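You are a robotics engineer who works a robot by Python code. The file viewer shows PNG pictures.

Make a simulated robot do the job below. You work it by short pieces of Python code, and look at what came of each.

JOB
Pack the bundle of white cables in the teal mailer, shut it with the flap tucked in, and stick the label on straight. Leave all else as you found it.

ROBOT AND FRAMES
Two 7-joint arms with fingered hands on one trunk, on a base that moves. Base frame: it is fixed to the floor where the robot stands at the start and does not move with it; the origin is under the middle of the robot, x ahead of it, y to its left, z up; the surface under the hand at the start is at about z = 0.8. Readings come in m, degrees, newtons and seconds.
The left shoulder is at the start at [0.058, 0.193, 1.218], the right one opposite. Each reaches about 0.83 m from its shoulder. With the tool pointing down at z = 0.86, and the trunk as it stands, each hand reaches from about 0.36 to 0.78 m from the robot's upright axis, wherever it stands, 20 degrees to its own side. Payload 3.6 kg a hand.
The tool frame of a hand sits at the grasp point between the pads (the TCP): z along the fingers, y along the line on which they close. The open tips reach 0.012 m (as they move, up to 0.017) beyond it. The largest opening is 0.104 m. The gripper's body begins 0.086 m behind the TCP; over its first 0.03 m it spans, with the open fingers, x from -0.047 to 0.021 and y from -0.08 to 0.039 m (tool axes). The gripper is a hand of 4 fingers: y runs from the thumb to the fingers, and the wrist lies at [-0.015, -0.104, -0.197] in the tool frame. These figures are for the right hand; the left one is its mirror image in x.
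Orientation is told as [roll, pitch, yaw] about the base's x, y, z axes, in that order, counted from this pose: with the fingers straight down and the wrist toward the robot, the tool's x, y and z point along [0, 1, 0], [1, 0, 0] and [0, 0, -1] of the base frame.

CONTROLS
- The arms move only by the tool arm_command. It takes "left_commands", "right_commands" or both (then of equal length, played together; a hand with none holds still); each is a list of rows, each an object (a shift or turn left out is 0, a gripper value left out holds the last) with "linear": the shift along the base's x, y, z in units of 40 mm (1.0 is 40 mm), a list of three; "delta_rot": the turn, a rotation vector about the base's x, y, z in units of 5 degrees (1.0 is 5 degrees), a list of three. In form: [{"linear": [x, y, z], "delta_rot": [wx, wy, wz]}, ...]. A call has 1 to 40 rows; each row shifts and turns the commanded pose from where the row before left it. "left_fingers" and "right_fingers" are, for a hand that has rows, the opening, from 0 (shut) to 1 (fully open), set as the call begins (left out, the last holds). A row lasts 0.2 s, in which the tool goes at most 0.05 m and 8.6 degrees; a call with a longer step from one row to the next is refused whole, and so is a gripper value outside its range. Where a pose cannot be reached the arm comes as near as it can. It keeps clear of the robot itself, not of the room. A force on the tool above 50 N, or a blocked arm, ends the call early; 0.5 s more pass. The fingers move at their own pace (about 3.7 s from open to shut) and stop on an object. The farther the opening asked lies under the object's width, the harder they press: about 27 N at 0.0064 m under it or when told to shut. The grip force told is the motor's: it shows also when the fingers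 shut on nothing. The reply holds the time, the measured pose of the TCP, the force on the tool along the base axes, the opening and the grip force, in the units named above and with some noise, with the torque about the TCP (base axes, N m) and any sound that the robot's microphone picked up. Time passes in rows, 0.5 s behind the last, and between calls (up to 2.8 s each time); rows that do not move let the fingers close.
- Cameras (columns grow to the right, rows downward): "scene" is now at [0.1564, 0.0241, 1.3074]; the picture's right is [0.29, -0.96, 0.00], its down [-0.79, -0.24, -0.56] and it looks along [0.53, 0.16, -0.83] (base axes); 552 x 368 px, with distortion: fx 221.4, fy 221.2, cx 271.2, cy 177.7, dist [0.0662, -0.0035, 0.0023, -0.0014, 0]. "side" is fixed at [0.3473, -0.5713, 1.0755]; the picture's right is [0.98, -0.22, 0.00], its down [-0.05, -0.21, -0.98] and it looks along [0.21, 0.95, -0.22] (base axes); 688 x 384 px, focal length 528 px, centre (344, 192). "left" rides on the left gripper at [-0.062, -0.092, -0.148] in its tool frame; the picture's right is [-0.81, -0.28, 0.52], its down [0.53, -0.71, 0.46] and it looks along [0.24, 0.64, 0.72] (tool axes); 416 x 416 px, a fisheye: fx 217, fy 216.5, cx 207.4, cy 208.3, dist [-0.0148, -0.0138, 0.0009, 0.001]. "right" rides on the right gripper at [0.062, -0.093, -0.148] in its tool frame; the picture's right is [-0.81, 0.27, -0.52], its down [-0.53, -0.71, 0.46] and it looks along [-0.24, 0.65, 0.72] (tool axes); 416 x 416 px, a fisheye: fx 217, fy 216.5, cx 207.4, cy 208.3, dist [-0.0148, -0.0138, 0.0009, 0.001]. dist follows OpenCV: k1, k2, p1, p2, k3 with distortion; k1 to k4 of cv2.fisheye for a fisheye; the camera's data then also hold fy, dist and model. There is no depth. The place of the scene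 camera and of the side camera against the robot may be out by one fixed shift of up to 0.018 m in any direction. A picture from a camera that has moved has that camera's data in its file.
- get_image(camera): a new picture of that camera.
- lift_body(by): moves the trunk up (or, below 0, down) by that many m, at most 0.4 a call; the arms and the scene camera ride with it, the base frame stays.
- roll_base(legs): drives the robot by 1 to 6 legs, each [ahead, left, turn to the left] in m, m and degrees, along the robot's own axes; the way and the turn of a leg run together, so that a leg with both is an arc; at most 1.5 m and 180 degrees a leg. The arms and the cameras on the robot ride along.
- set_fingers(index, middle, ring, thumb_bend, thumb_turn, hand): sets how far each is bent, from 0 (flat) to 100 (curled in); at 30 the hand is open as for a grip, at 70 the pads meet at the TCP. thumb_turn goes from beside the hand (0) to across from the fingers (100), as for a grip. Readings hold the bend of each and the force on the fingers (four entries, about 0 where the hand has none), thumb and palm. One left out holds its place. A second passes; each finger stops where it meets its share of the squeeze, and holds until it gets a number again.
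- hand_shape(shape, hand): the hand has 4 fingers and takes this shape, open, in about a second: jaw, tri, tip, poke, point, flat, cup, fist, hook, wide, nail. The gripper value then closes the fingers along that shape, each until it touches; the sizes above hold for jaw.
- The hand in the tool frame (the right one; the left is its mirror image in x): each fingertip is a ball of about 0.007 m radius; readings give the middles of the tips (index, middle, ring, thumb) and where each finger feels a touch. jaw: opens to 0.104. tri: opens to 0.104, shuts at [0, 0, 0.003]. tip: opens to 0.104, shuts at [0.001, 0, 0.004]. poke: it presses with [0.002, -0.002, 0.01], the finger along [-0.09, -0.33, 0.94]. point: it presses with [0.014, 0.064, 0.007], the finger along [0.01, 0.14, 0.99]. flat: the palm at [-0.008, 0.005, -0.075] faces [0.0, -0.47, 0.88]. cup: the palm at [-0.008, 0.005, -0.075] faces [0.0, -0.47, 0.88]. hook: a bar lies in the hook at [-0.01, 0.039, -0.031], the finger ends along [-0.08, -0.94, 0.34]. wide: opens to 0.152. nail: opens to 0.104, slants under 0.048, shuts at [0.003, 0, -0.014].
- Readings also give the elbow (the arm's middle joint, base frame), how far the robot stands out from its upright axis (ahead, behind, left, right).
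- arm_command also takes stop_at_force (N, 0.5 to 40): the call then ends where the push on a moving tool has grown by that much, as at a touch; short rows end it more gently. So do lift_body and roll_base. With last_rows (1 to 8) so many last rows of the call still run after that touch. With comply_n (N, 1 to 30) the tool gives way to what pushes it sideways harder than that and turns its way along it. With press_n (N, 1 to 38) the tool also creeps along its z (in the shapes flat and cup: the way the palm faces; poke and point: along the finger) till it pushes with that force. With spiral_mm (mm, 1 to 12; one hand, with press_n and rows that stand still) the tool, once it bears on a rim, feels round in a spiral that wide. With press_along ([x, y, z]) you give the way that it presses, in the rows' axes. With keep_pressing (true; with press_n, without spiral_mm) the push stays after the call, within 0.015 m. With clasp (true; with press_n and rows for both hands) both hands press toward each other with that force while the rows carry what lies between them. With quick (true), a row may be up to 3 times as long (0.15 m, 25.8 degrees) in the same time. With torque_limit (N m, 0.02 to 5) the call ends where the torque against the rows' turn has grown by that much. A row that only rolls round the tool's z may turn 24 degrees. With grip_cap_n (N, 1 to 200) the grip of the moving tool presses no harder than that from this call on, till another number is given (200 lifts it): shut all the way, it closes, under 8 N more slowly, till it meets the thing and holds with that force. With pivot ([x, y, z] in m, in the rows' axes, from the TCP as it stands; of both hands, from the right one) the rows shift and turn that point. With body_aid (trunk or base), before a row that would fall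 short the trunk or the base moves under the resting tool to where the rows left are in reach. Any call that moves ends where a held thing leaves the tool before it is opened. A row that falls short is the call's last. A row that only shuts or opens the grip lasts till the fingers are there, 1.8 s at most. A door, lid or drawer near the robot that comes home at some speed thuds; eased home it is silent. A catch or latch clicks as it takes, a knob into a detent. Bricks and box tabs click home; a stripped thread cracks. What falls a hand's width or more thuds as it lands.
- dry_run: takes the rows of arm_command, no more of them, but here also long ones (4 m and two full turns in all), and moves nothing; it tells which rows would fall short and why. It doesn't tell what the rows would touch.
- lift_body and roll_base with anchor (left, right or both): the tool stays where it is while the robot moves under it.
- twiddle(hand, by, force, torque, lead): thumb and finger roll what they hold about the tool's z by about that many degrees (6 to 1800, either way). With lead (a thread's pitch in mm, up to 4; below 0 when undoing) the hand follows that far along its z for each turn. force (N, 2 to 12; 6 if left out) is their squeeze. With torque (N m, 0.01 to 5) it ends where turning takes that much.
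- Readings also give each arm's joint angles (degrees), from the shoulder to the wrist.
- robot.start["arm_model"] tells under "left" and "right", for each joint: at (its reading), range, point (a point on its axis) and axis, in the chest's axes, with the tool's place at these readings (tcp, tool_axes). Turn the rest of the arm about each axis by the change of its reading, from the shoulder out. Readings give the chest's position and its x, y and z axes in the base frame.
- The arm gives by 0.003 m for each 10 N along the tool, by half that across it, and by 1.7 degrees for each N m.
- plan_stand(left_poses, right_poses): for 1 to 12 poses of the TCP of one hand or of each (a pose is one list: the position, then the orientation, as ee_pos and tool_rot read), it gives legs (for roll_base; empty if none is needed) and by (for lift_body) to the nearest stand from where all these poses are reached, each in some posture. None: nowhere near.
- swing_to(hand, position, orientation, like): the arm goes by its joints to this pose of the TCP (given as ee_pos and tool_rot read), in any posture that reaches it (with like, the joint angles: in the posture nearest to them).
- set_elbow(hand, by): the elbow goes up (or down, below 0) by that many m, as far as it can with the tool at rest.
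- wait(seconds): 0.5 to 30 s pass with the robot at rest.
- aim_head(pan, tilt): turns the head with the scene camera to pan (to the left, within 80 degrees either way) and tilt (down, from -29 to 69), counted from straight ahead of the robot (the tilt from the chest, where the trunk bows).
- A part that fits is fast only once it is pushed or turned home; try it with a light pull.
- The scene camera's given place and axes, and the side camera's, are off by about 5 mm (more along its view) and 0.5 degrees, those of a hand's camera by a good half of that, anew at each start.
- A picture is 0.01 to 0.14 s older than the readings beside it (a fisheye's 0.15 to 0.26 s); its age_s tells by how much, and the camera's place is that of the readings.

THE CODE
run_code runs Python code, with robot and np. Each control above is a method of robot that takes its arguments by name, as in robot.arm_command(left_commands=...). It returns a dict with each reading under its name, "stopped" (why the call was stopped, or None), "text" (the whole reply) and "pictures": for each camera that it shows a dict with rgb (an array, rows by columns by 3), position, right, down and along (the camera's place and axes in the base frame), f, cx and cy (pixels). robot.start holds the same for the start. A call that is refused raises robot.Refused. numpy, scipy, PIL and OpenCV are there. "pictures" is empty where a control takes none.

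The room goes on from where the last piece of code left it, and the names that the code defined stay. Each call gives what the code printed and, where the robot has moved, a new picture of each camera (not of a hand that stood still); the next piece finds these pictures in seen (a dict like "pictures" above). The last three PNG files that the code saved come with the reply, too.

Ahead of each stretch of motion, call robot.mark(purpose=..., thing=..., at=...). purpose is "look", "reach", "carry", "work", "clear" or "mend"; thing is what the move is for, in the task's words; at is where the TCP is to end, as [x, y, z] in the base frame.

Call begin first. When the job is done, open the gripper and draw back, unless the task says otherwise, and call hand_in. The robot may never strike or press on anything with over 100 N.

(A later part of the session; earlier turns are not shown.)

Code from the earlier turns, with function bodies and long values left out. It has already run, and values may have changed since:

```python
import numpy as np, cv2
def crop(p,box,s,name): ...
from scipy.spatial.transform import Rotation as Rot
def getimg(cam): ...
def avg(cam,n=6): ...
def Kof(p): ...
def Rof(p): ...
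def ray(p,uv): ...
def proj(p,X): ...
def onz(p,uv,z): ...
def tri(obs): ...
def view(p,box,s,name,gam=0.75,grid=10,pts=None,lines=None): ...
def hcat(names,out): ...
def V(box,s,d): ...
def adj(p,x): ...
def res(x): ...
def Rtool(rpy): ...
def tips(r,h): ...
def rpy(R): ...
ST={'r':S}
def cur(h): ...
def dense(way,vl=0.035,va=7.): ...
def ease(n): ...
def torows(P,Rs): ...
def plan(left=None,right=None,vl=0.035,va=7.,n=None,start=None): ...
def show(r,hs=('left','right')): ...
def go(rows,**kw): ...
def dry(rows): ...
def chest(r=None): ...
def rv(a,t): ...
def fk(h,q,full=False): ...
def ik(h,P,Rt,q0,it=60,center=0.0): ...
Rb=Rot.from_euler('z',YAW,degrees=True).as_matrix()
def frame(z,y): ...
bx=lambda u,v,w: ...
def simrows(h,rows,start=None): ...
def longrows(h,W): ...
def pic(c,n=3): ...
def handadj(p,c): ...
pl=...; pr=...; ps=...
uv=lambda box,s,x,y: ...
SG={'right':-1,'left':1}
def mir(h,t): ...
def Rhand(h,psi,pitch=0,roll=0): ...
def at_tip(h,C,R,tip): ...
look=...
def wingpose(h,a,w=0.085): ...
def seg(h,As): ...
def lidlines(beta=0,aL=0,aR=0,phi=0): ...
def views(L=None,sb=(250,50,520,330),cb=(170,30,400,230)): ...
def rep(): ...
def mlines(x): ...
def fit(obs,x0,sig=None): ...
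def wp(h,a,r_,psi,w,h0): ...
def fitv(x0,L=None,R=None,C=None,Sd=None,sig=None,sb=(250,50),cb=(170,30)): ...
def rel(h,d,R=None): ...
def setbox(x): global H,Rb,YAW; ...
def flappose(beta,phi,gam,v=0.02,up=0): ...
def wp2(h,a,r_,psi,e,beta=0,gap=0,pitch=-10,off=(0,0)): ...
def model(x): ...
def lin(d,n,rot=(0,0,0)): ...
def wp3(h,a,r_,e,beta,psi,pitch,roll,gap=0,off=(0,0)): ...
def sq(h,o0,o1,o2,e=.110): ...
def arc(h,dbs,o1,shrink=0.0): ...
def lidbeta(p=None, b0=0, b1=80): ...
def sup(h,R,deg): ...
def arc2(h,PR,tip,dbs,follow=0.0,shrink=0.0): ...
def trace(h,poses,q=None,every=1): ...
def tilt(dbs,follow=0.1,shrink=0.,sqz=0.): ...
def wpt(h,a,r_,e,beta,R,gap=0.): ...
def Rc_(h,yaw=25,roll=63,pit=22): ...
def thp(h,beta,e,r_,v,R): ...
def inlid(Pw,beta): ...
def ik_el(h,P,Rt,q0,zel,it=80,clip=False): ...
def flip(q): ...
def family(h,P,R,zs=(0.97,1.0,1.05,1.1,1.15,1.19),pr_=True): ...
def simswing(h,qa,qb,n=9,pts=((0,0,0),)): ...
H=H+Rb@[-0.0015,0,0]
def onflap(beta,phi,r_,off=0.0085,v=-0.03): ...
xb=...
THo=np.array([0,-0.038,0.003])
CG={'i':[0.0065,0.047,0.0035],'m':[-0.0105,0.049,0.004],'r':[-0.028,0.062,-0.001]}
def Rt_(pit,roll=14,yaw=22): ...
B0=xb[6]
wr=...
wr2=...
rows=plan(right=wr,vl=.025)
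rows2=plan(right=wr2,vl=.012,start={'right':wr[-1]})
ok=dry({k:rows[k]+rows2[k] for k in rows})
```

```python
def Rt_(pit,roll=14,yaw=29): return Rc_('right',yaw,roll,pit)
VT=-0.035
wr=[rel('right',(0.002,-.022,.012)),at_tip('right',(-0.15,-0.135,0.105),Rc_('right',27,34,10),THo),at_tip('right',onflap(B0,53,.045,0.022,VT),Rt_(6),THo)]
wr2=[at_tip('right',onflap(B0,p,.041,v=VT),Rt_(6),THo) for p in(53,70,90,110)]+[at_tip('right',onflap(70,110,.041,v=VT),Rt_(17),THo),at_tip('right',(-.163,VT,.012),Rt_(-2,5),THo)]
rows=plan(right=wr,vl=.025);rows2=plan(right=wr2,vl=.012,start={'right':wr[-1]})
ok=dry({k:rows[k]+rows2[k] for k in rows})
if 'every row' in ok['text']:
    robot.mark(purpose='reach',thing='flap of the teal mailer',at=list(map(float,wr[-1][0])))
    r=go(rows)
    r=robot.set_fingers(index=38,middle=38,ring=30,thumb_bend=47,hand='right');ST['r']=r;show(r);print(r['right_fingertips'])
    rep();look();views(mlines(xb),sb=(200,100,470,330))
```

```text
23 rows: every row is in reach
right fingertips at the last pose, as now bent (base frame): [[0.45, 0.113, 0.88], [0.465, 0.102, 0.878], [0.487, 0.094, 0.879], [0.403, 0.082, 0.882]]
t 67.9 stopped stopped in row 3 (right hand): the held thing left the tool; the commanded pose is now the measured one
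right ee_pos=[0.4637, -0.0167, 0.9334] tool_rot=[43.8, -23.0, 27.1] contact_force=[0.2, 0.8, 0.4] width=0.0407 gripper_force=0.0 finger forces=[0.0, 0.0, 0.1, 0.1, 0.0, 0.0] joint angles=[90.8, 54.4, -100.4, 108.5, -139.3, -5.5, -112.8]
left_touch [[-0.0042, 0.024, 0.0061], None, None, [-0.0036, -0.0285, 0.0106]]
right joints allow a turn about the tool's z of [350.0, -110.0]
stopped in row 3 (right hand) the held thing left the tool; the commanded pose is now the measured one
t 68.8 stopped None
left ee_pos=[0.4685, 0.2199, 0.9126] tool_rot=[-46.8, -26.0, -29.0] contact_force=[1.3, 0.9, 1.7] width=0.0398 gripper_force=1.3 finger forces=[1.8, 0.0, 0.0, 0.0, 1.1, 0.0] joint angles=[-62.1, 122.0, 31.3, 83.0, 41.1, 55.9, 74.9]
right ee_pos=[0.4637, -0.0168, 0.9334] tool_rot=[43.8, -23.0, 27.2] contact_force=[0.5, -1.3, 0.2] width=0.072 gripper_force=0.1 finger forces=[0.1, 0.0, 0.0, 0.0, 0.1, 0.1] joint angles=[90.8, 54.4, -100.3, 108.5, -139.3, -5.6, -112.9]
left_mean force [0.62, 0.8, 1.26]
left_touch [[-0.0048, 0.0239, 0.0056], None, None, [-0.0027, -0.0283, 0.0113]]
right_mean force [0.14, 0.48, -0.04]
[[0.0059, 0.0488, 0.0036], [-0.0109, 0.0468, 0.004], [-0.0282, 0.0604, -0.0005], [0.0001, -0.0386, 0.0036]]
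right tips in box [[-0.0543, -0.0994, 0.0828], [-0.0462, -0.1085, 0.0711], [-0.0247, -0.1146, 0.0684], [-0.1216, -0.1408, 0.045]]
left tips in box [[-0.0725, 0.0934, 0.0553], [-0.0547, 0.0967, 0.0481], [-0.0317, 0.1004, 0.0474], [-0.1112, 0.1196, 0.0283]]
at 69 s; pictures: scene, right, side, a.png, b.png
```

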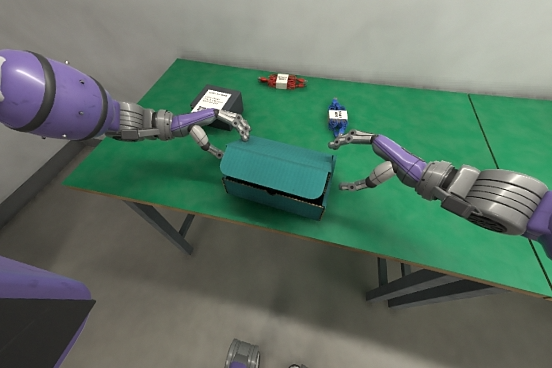

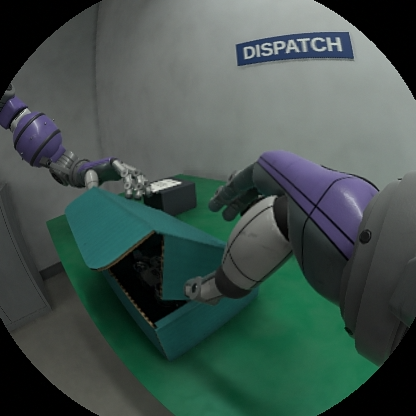

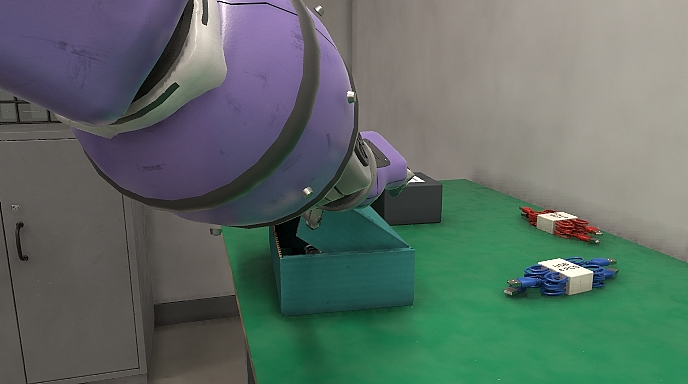

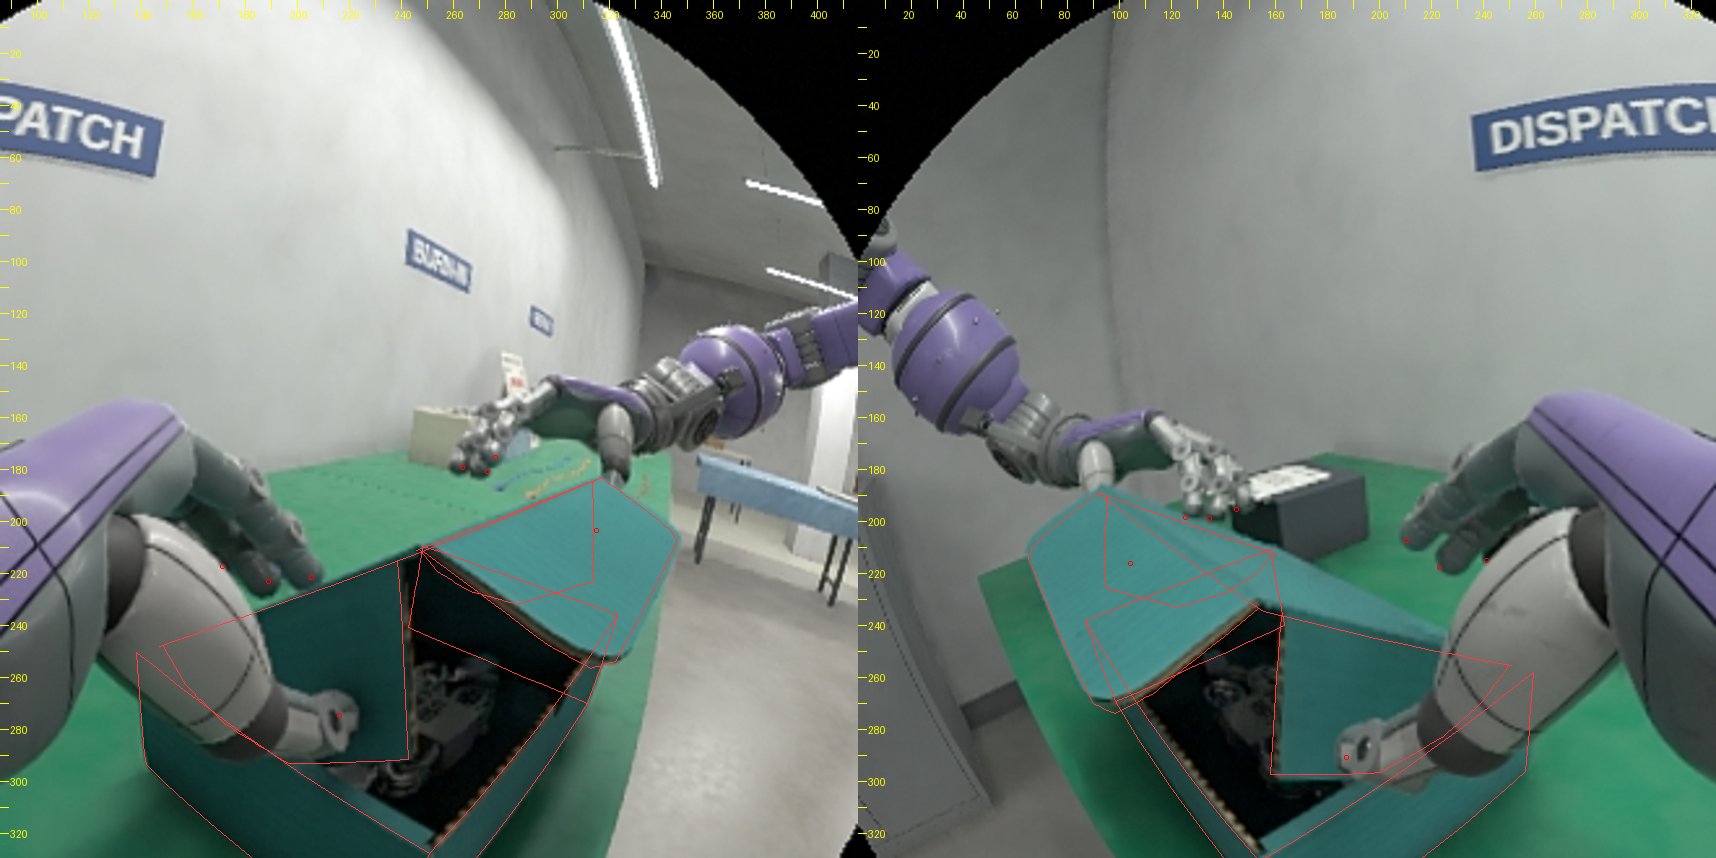

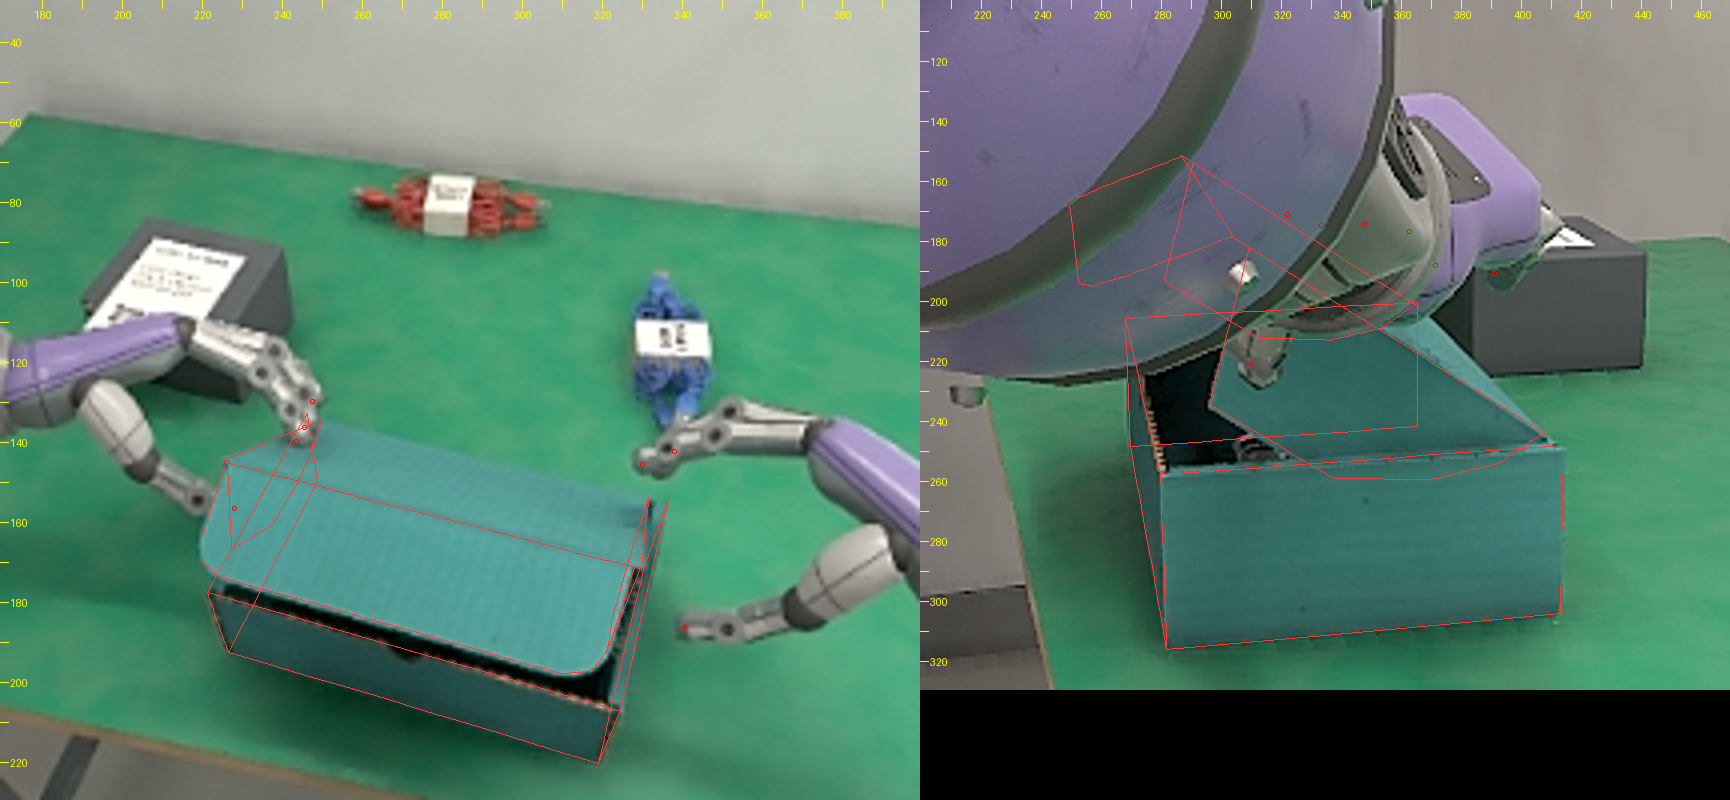

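```python
print(r['left_shape'],r['right_shape'])
rows=plan(right=wr[1:],vl=.025)
rowsb=plan(right=[at_tip('right',onflap(B0,p,.042,v=VT),Rt_(6),THo) for p in(55,70,85,98,110)],vl=.013,start={'right':wr[-1]})
ok=dry({k:rows[k]+rowsb[k] for k in rows})
if 'every row' in ok['text']:
    r=go(rows)
    if not r['stopped']:
        robot.mark(purpose='work',thing='flap of the teal mailer',at=list(map(float,wr2[-1][0])))
        r=go(plan(right=[at_tip('right',onflap(B0,p,.042,v=VT),Rt_(6),THo) for p in(55,70,85,98,110)],vl=.013))
    show(r,['left']);rep();look();xb[9]=108;views(mlines(xb),sb=(200,100,470,330))
```

```text
fingers fingers
15 rows: every row is in reach
right fingertips at the last pose, as now bent (base frame): [[0.489, 0.121, 0.925], [0.496, 0.106, 0.922], [0.515, 0.096, 0.924], [0.415, 0.075, 0.917]]
t 71.1 stopped None
right ee_pos=[0.4171, 0.0927, 0.9703] tool_rot=[11.0, -5.0, 27.5] contact_force=[-0.5, 0.3, -0.7] width=0.072 gripper_force=0.1 finger forces=[0.1, 0.1, 0.0, 0.0, 0.0, 0.0] joint angles=[108.4, 24.4, -98.5, 123.1, -140.4, 64.7, -92.9]
left_touch [[-0.0054, 0.024, 0.0064], None, None, [-0.0033, -0.0281, 0.0115]]
right joints allow a turn about the tool's z of [310.0, -40.0]
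t 73.1 stopped stopped in row 7 (left hand): the held thing left the tool; the commanded pose is now the measured one
right ee_pos=[0.4439, 0.0943, 0.9253] tool_rot=[11.0, -5.4, 27.9] contact_force=[-1.8, -1.9, 1.4] width=0.0702 gripper_force=1.7 finger forces=[1.5, 0.1, 0.0, 0.1, 2.5, 0.0] joint angles=[103.8, 24.1, -101.2, 115.3, -145.2, 57.7, -96.1]
left_touch [None, None, None, [-0.0025, -0.0272, 0.011]]
right_touch [[0.0058, 0.0465, 0.0082], None, None, [-0.0017, -0.0318, 0.0058]]
right joints allow a turn about the tool's z of [340.0, -40.0]
stopped in row 7 (left hand) the held thing left the tool; the commanded pose is now the measured one
t 73.1 stopped stopped in row 7 (left hand): the held thing left the tool; the commanded pose is now the measured one
left ee_pos=[0.4683, 0.2198, 0.9124] tool_rot=[-46.8, -26.0, -29.0] contact_force=[-0.2, 1.8, 0.1] width=0.0419 gripper_force=0.0 finger forces=[0.0, 0.1, 0.0, 0.0, 0.9, 0.1] joint angles=[-62.1, 122.0, 31.3, 83.0, 41.1, 55.9, 74.9]
left_touch [None, None, None, [-0.0025, -0.0272, 0.011]]
right_touch [[0.0058, 0.0465, 0.0082], None, None, [-0.0017, -0.0318, 0.0058]]
right joints allow a turn about the tool's z of [340.0, -40.0]
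stopped in row 7 (left hand) the held thing left the tool; the commanded pose is now the measured one
right tips in box [[-0.073, 0.0136, 0.0565], [-0.0645, -0.0005, 0.0528], [-0.046, -0.0105, 0.0551], [-0.1442, -0.0315, 0.0481]]
left tips in box [[-0.0704, 0.0916, 0.0564], [-0.0548, 0.0966, 0.0479], [-0.0319, 0.1003, 0.0472], [-0.1118, 0.1193, 0.0291]]
at 73 s; pictures: scene, right, side, a.png, b.png
```

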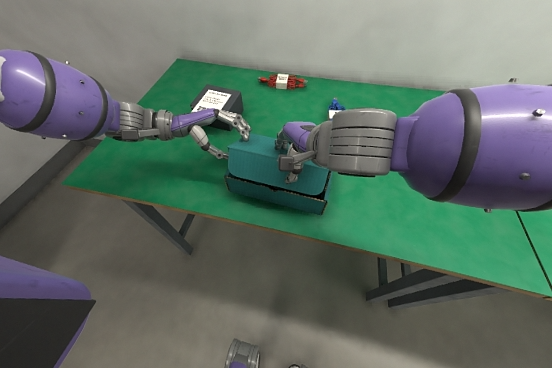

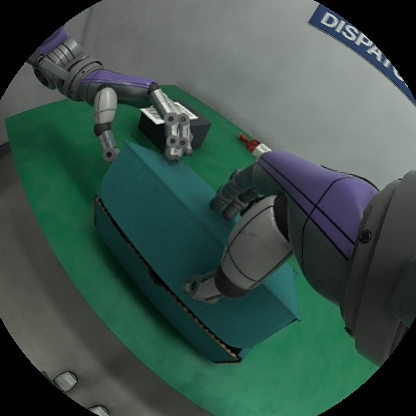

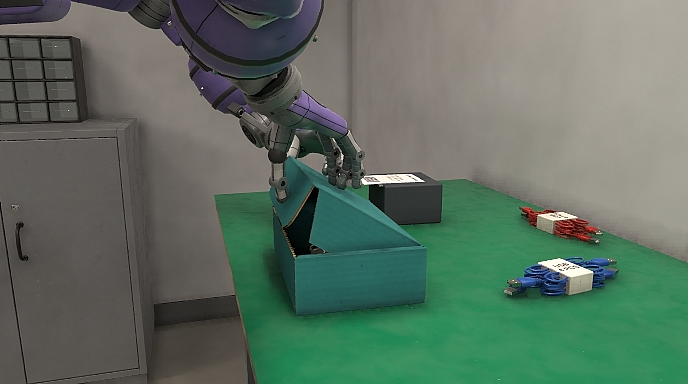

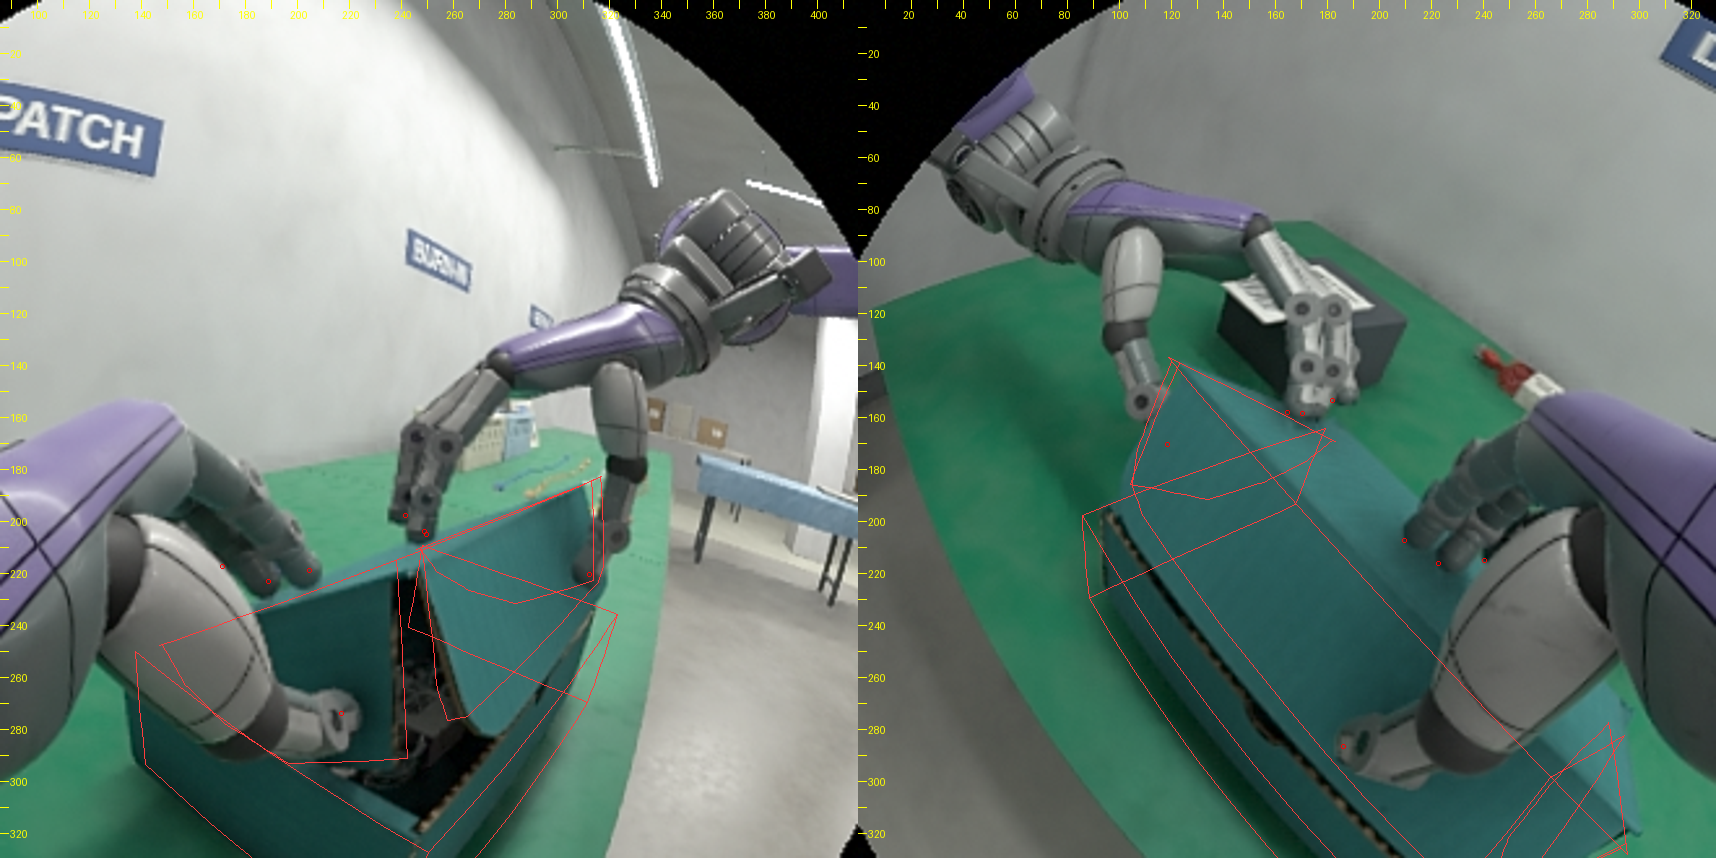

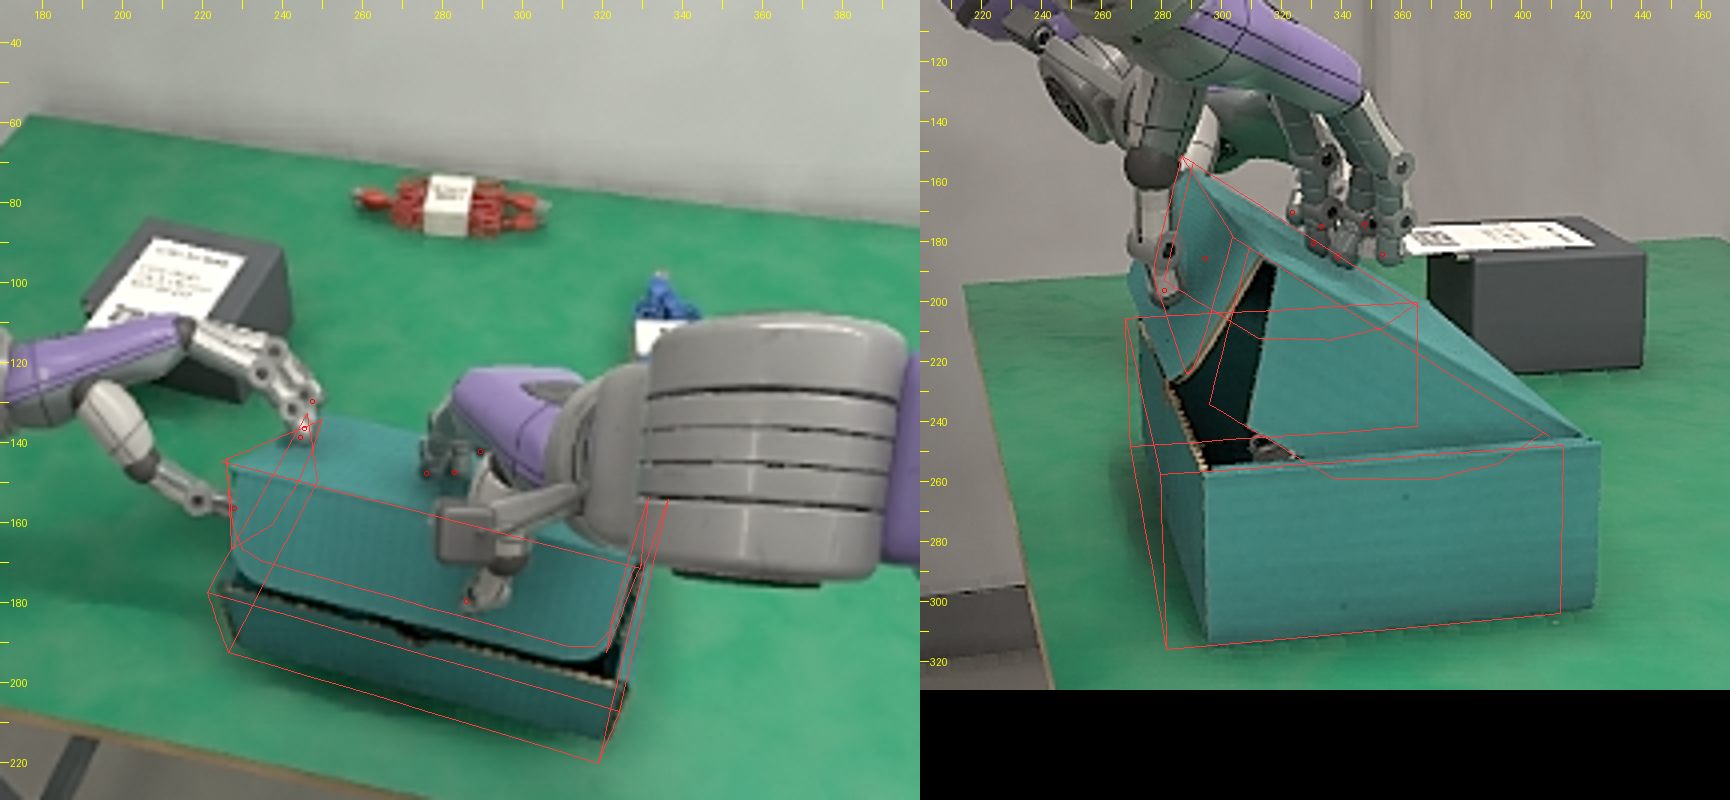

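```python
SIG=[.02,.02,.001,.3,.3,10,40,2,2,40]
xb=fitv(np.r_[xb[:6],58,90,90,92],L={'FLT':(412,842),'LTL':(418,566),'WL':(397,762),'TR3-TL3':(560,662),'TL0-TL1':(445,660)},
R={'FLT':(1101,510),'BRT':(1642,832),'LTL':(1183,368),'TR3-TL3':(1260,705)},
C={'FRB':(606,743),'FRT':(629,689),'FLT':(222,588)},
Sd={'FRT':(1206,474),'FRB':(1210,643),'BRT':(1600,442),'BRB':(1595,606),'LTR':(1270,260),'TR0-TR1':(1228,320)},sig=SIG,sb=(200,100))
setbox(xb);rep()
def tipinfo(x):
    b=np.radians(x[6]);a=np.radians(x[6]+x[9]);return np.array([-.15*np.sin(b)-.06*np.sin(a)+.0015*np.cos(a),.15*np.cos(b)+.06*np.cos(a)])
print('flap tip',tipinfo(xb),[inlid(t,xb[6]) for t in tips(r,'right')])
def zoom(L=None):
    view(ps,(255,150,355,270),8,'t1.png',lines=L);view(pl,(210,180,350,350),5.6,'t2.png',lines=L);hcat(['t1.png','t2.png'],'c.png')
zoom(mlines(xb))
```

```text
fit [ 0.5685  0.1095  0.871  -0.1159 -0.2935  0.6096 58.2699 90.2955 90.
 89.6474] rms 8.112686909515082
right tips in box [[-0.0843, 0.0143, 0.0565], [-0.0763, -0.0002, 0.0528], [-0.0582, -0.0108, 0.0551], [-0.157, -0.0284, 0.0481]]
left tips in box [[-0.079, 0.0922, 0.0564], [-0.0633, 0.0966, 0.0479], [-0.0403, 0.0995, 0.0472], [-0.1195, 0.1212, 0.0291]]
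flap tip [-0.1607  0.0281] [array([ 0.1014,  0.0143, -0.0037]), array([ 0.0927, -0.0002, -0.0048]), array([ 0.0785, -0.0108, -0.0163]), array([ 0.1588, -0.0284,  0.0417])]
at 73 s; pictures: c.png
```

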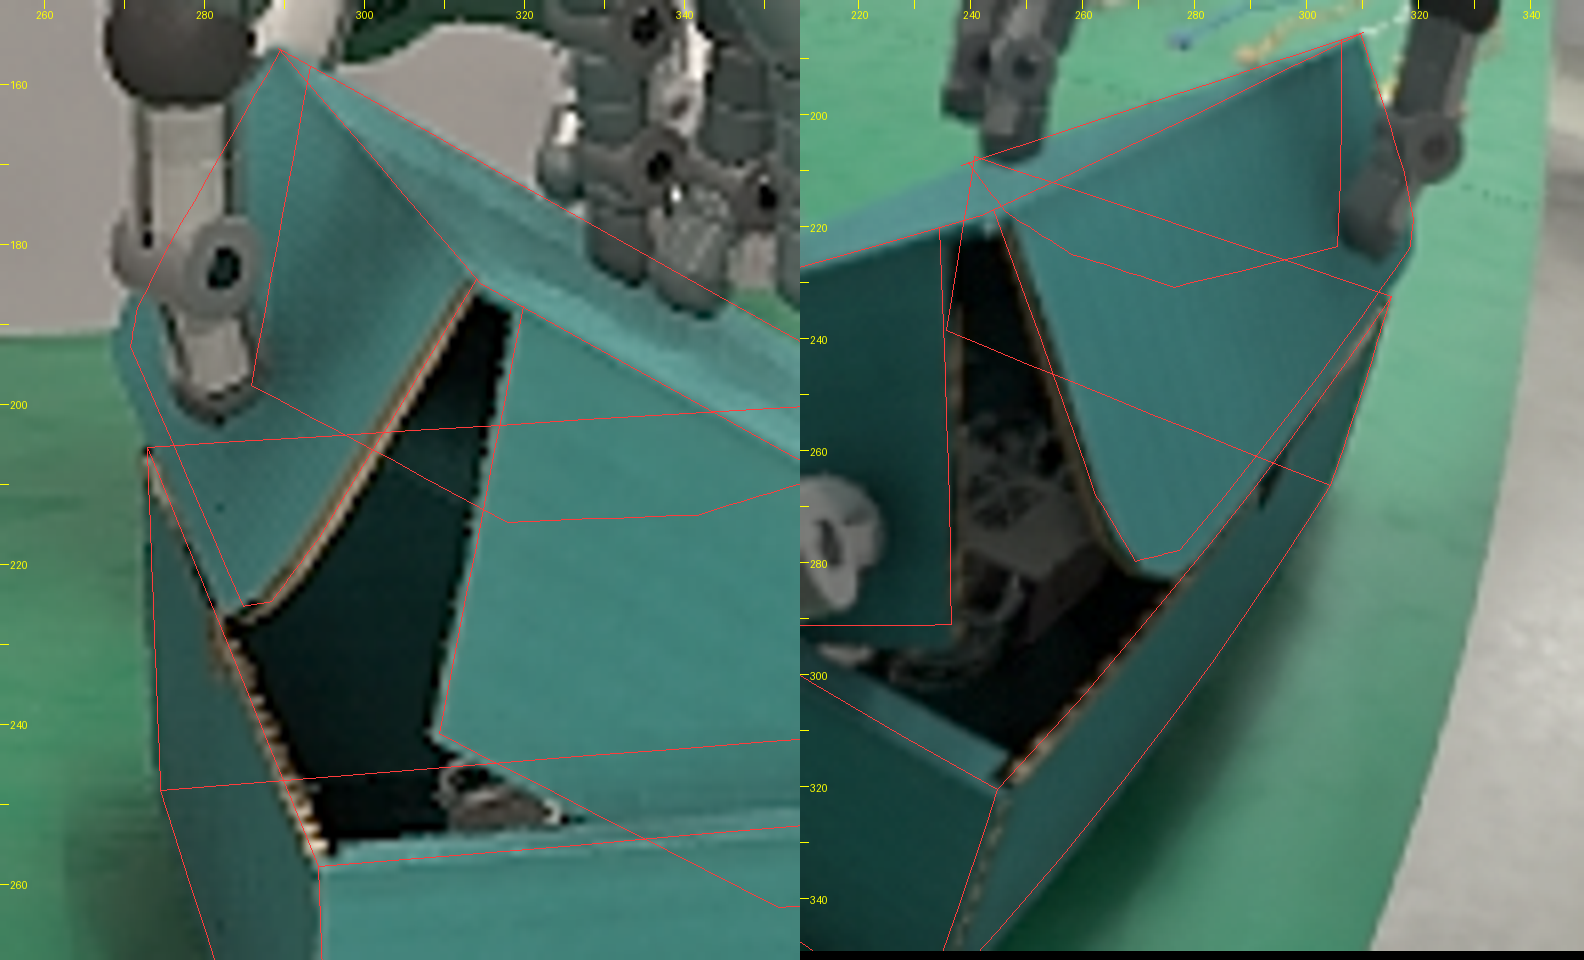

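```python
def about_hinge(h,db,PR=None):
    P,R=PR or cur(h);M=Rot.from_rotvec(-np.radians(db)*Rb[:,1]).as_matrix();return (H+M@(P-H),M@R)
r=go(plan(right=[about_hinge('right',2.0)],n=1))
r=robot.set_fingers(thumb_bend=61,hand='right');ST['r']=r;show(r);print(r['right_fingertips']);rep()
look();xb[6]=60;xb[9]=107;views(mlines(xb),sb=(200,100,470,330));zoom(mlines(xb))
```

```text
t 74.5 stopped stopped in row 1 (right hand): the held thing left the tool; the commanded pose is now the measured one
right ee_pos=[0.4418, 0.0936, 0.9226] tool_rot=[10.3, -6.9, 27.8] contact_force=[-0.5, -0.3, 1.8] width=0.0732 gripper_force=2.1 finger forces=[1.8, 0.0, 0.1, 0.0, 2.2, 0.1] joint angles=[102.7, 23.9, -101.5, 116.3, -148.8, 59.1, -94.6]
right_touch [[0.006, 0.0448, 0.0091], None, None, [-0.0052, -0.0352, 0.0069]]
right joints allow a turn about the tool's z of [340.0, -100.0]
stopped in row 1 (right hand) the held thing left the tool; the commanded pose is now the measured one
t 75.9 stopped None
left ee_pos=[0.4681, 0.2194, 0.9124] tool_rot=[-46.8, -26.0, -29.0] contact_force=[-0.2, -0.3, -0.6] width=0.0419 gripper_force=1.0 finger forces=[0.0, 0.0, 0.0, 0.0, 0.1, 0.0] joint angles=[-62.1, 122.0, 31.3, 83.0, 41.2, 55.8, 74.9]
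right ee_pos=[0.4417, 0.0941, 0.924] tool_rot=[10.2, -7.0, 27.8] contact_force=[-2.0, -0.7, 3.2] width=0.067 gripper_force=2.7 finger forces=[1.1, 1.3, 0.0, 0.0, 2.6, 0.0] joint angles=[102.6, 24.0, -101.5, 116.4, -149.1, 59.2, -94.4]
left_mean force [-0.03, 0.24, -0.01]
right_mean force [-0.85, -0.37, 2.36]
right_touch [[0.0065, 0.0472, 0.0077], [-0.0093, 0.0491, 0.0116], None, [-0.0056, -0.027, 0.0063]]
[[0.0059, 0.0499, 0.0036], [-0.011, 0.0492, 0.0051], [-0.0282, 0.0604, -0.0005], [-0.0023, -0.0319, 0.003]]
right tips in box [[-0.0856, 0.0144, 0.0566], [-0.0782, -0.0002, 0.0521], [-0.0604, -0.0112, 0.0559], [-0.154, -0.0299, 0.0458]]
left tips in box [[-0.0792, 0.0918, 0.0564], [-0.0635, 0.0962, 0.0479], [-0.0405, 0.0992, 0.0472], [-0.1197, 0.1208, 0.0291]]
at 76 s; pictures: scene, right, side, a.png, b.png, c.png
```

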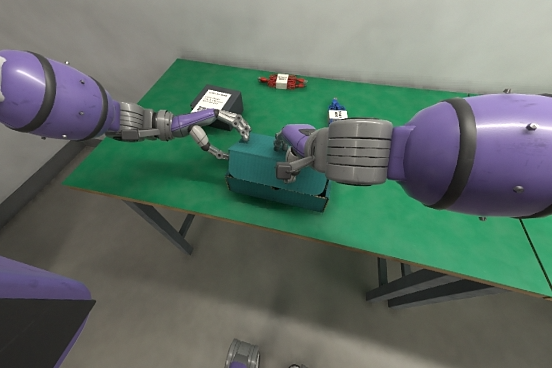

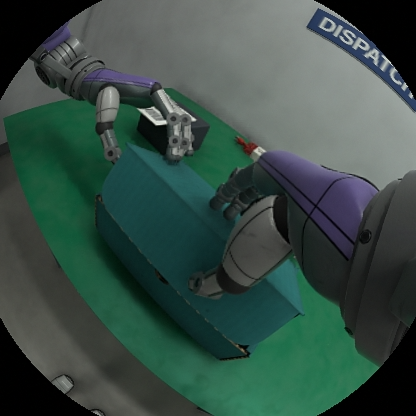

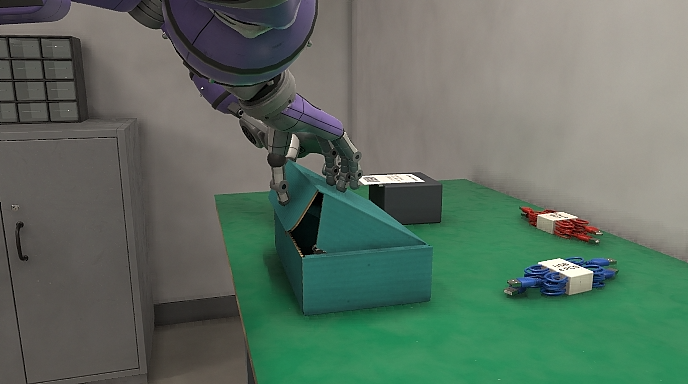

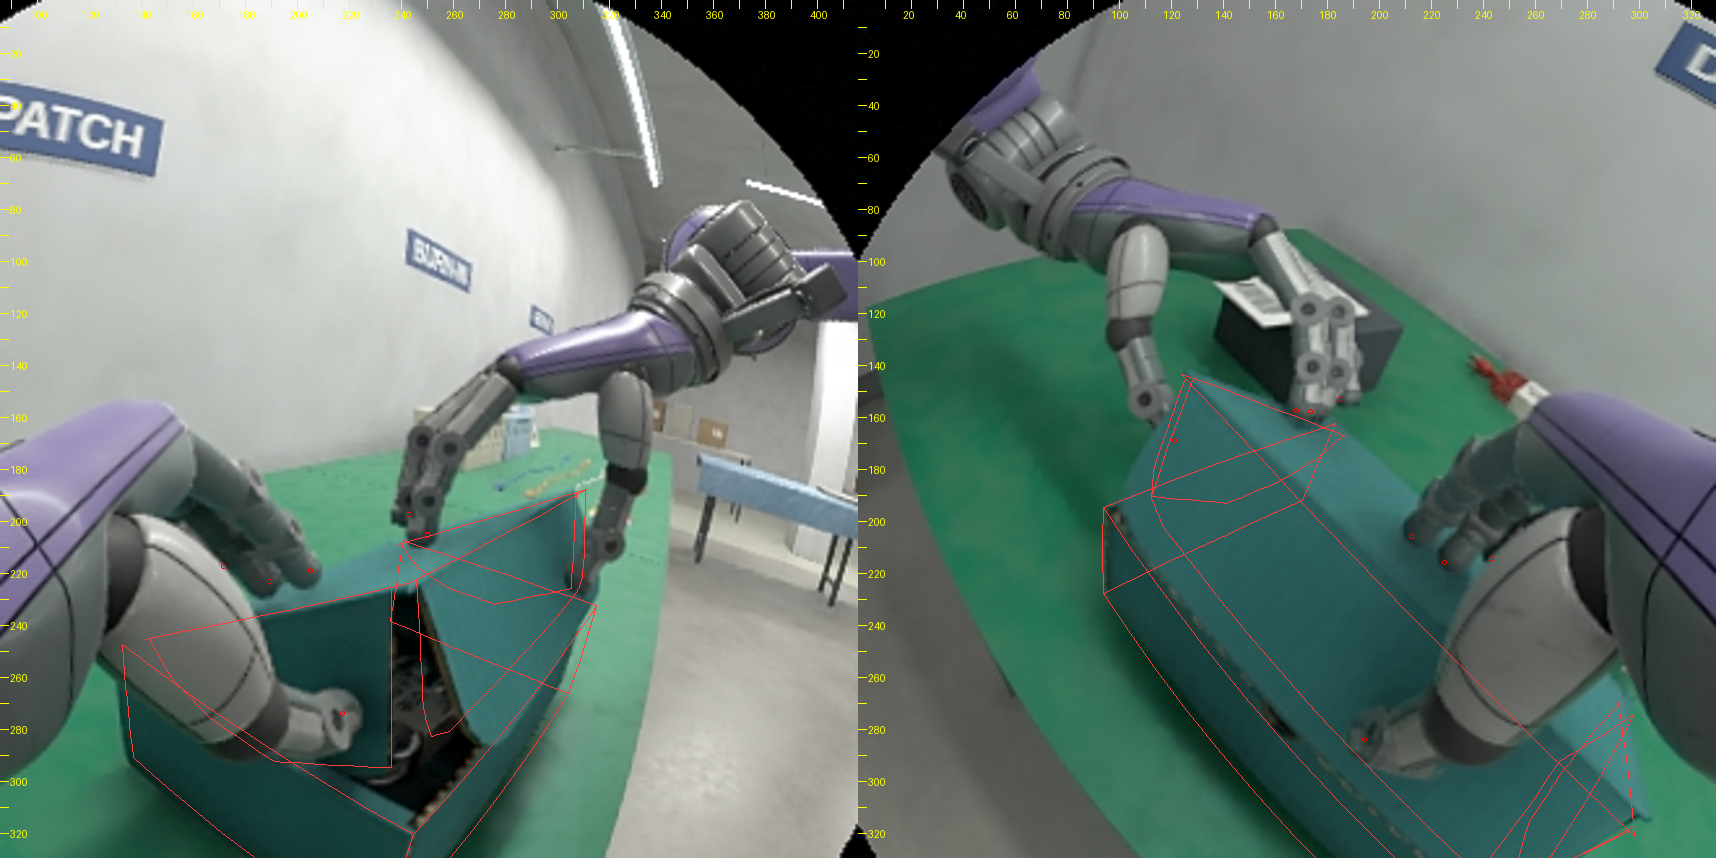

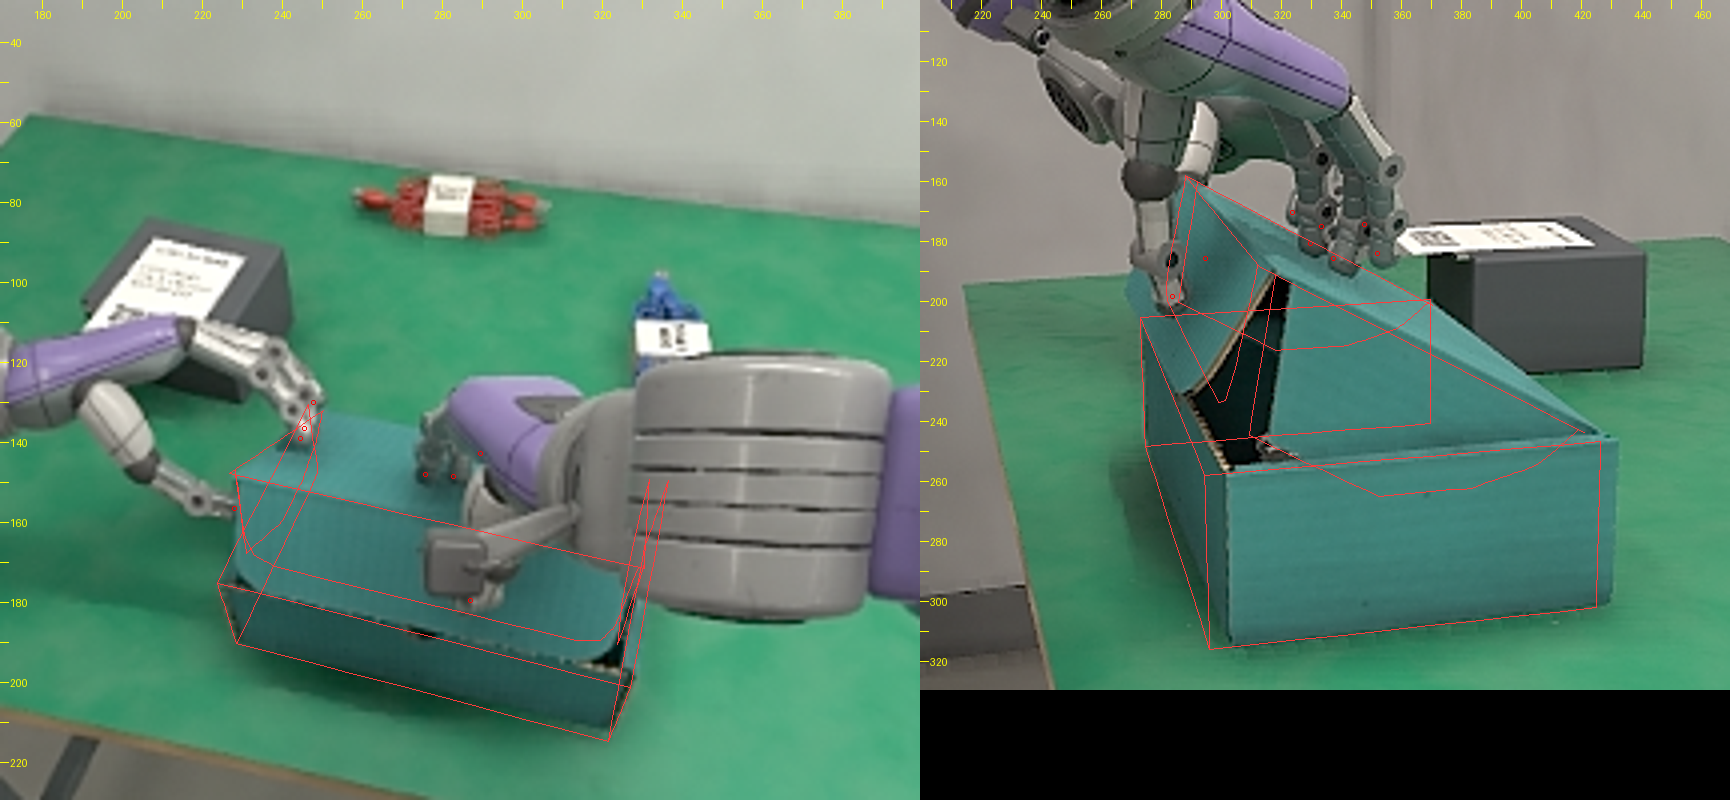

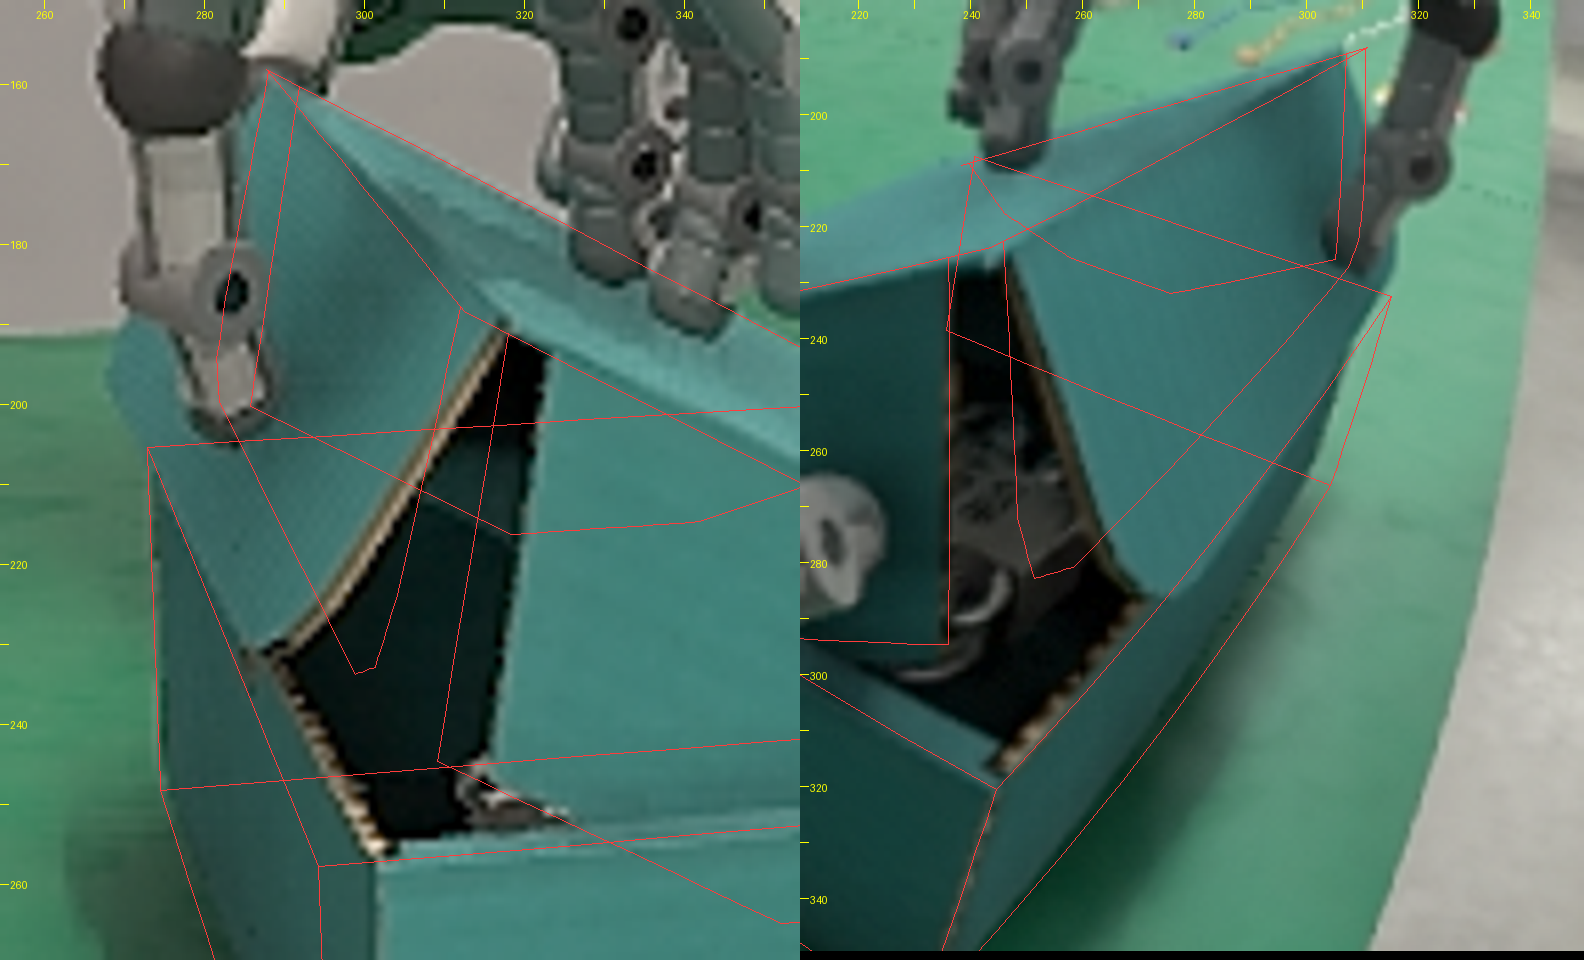

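```python
rr=robot.get_image(camera='side');print({k:v for k,v in rr.items() if k!='pictures'})
look();views(None,sb=(200,100,470,330));zoom()
```

```text
{'stopped': None, 'text': 'taken', 'taken': ''}
at 76 s; pictures: a.png, b.png, c.png
```

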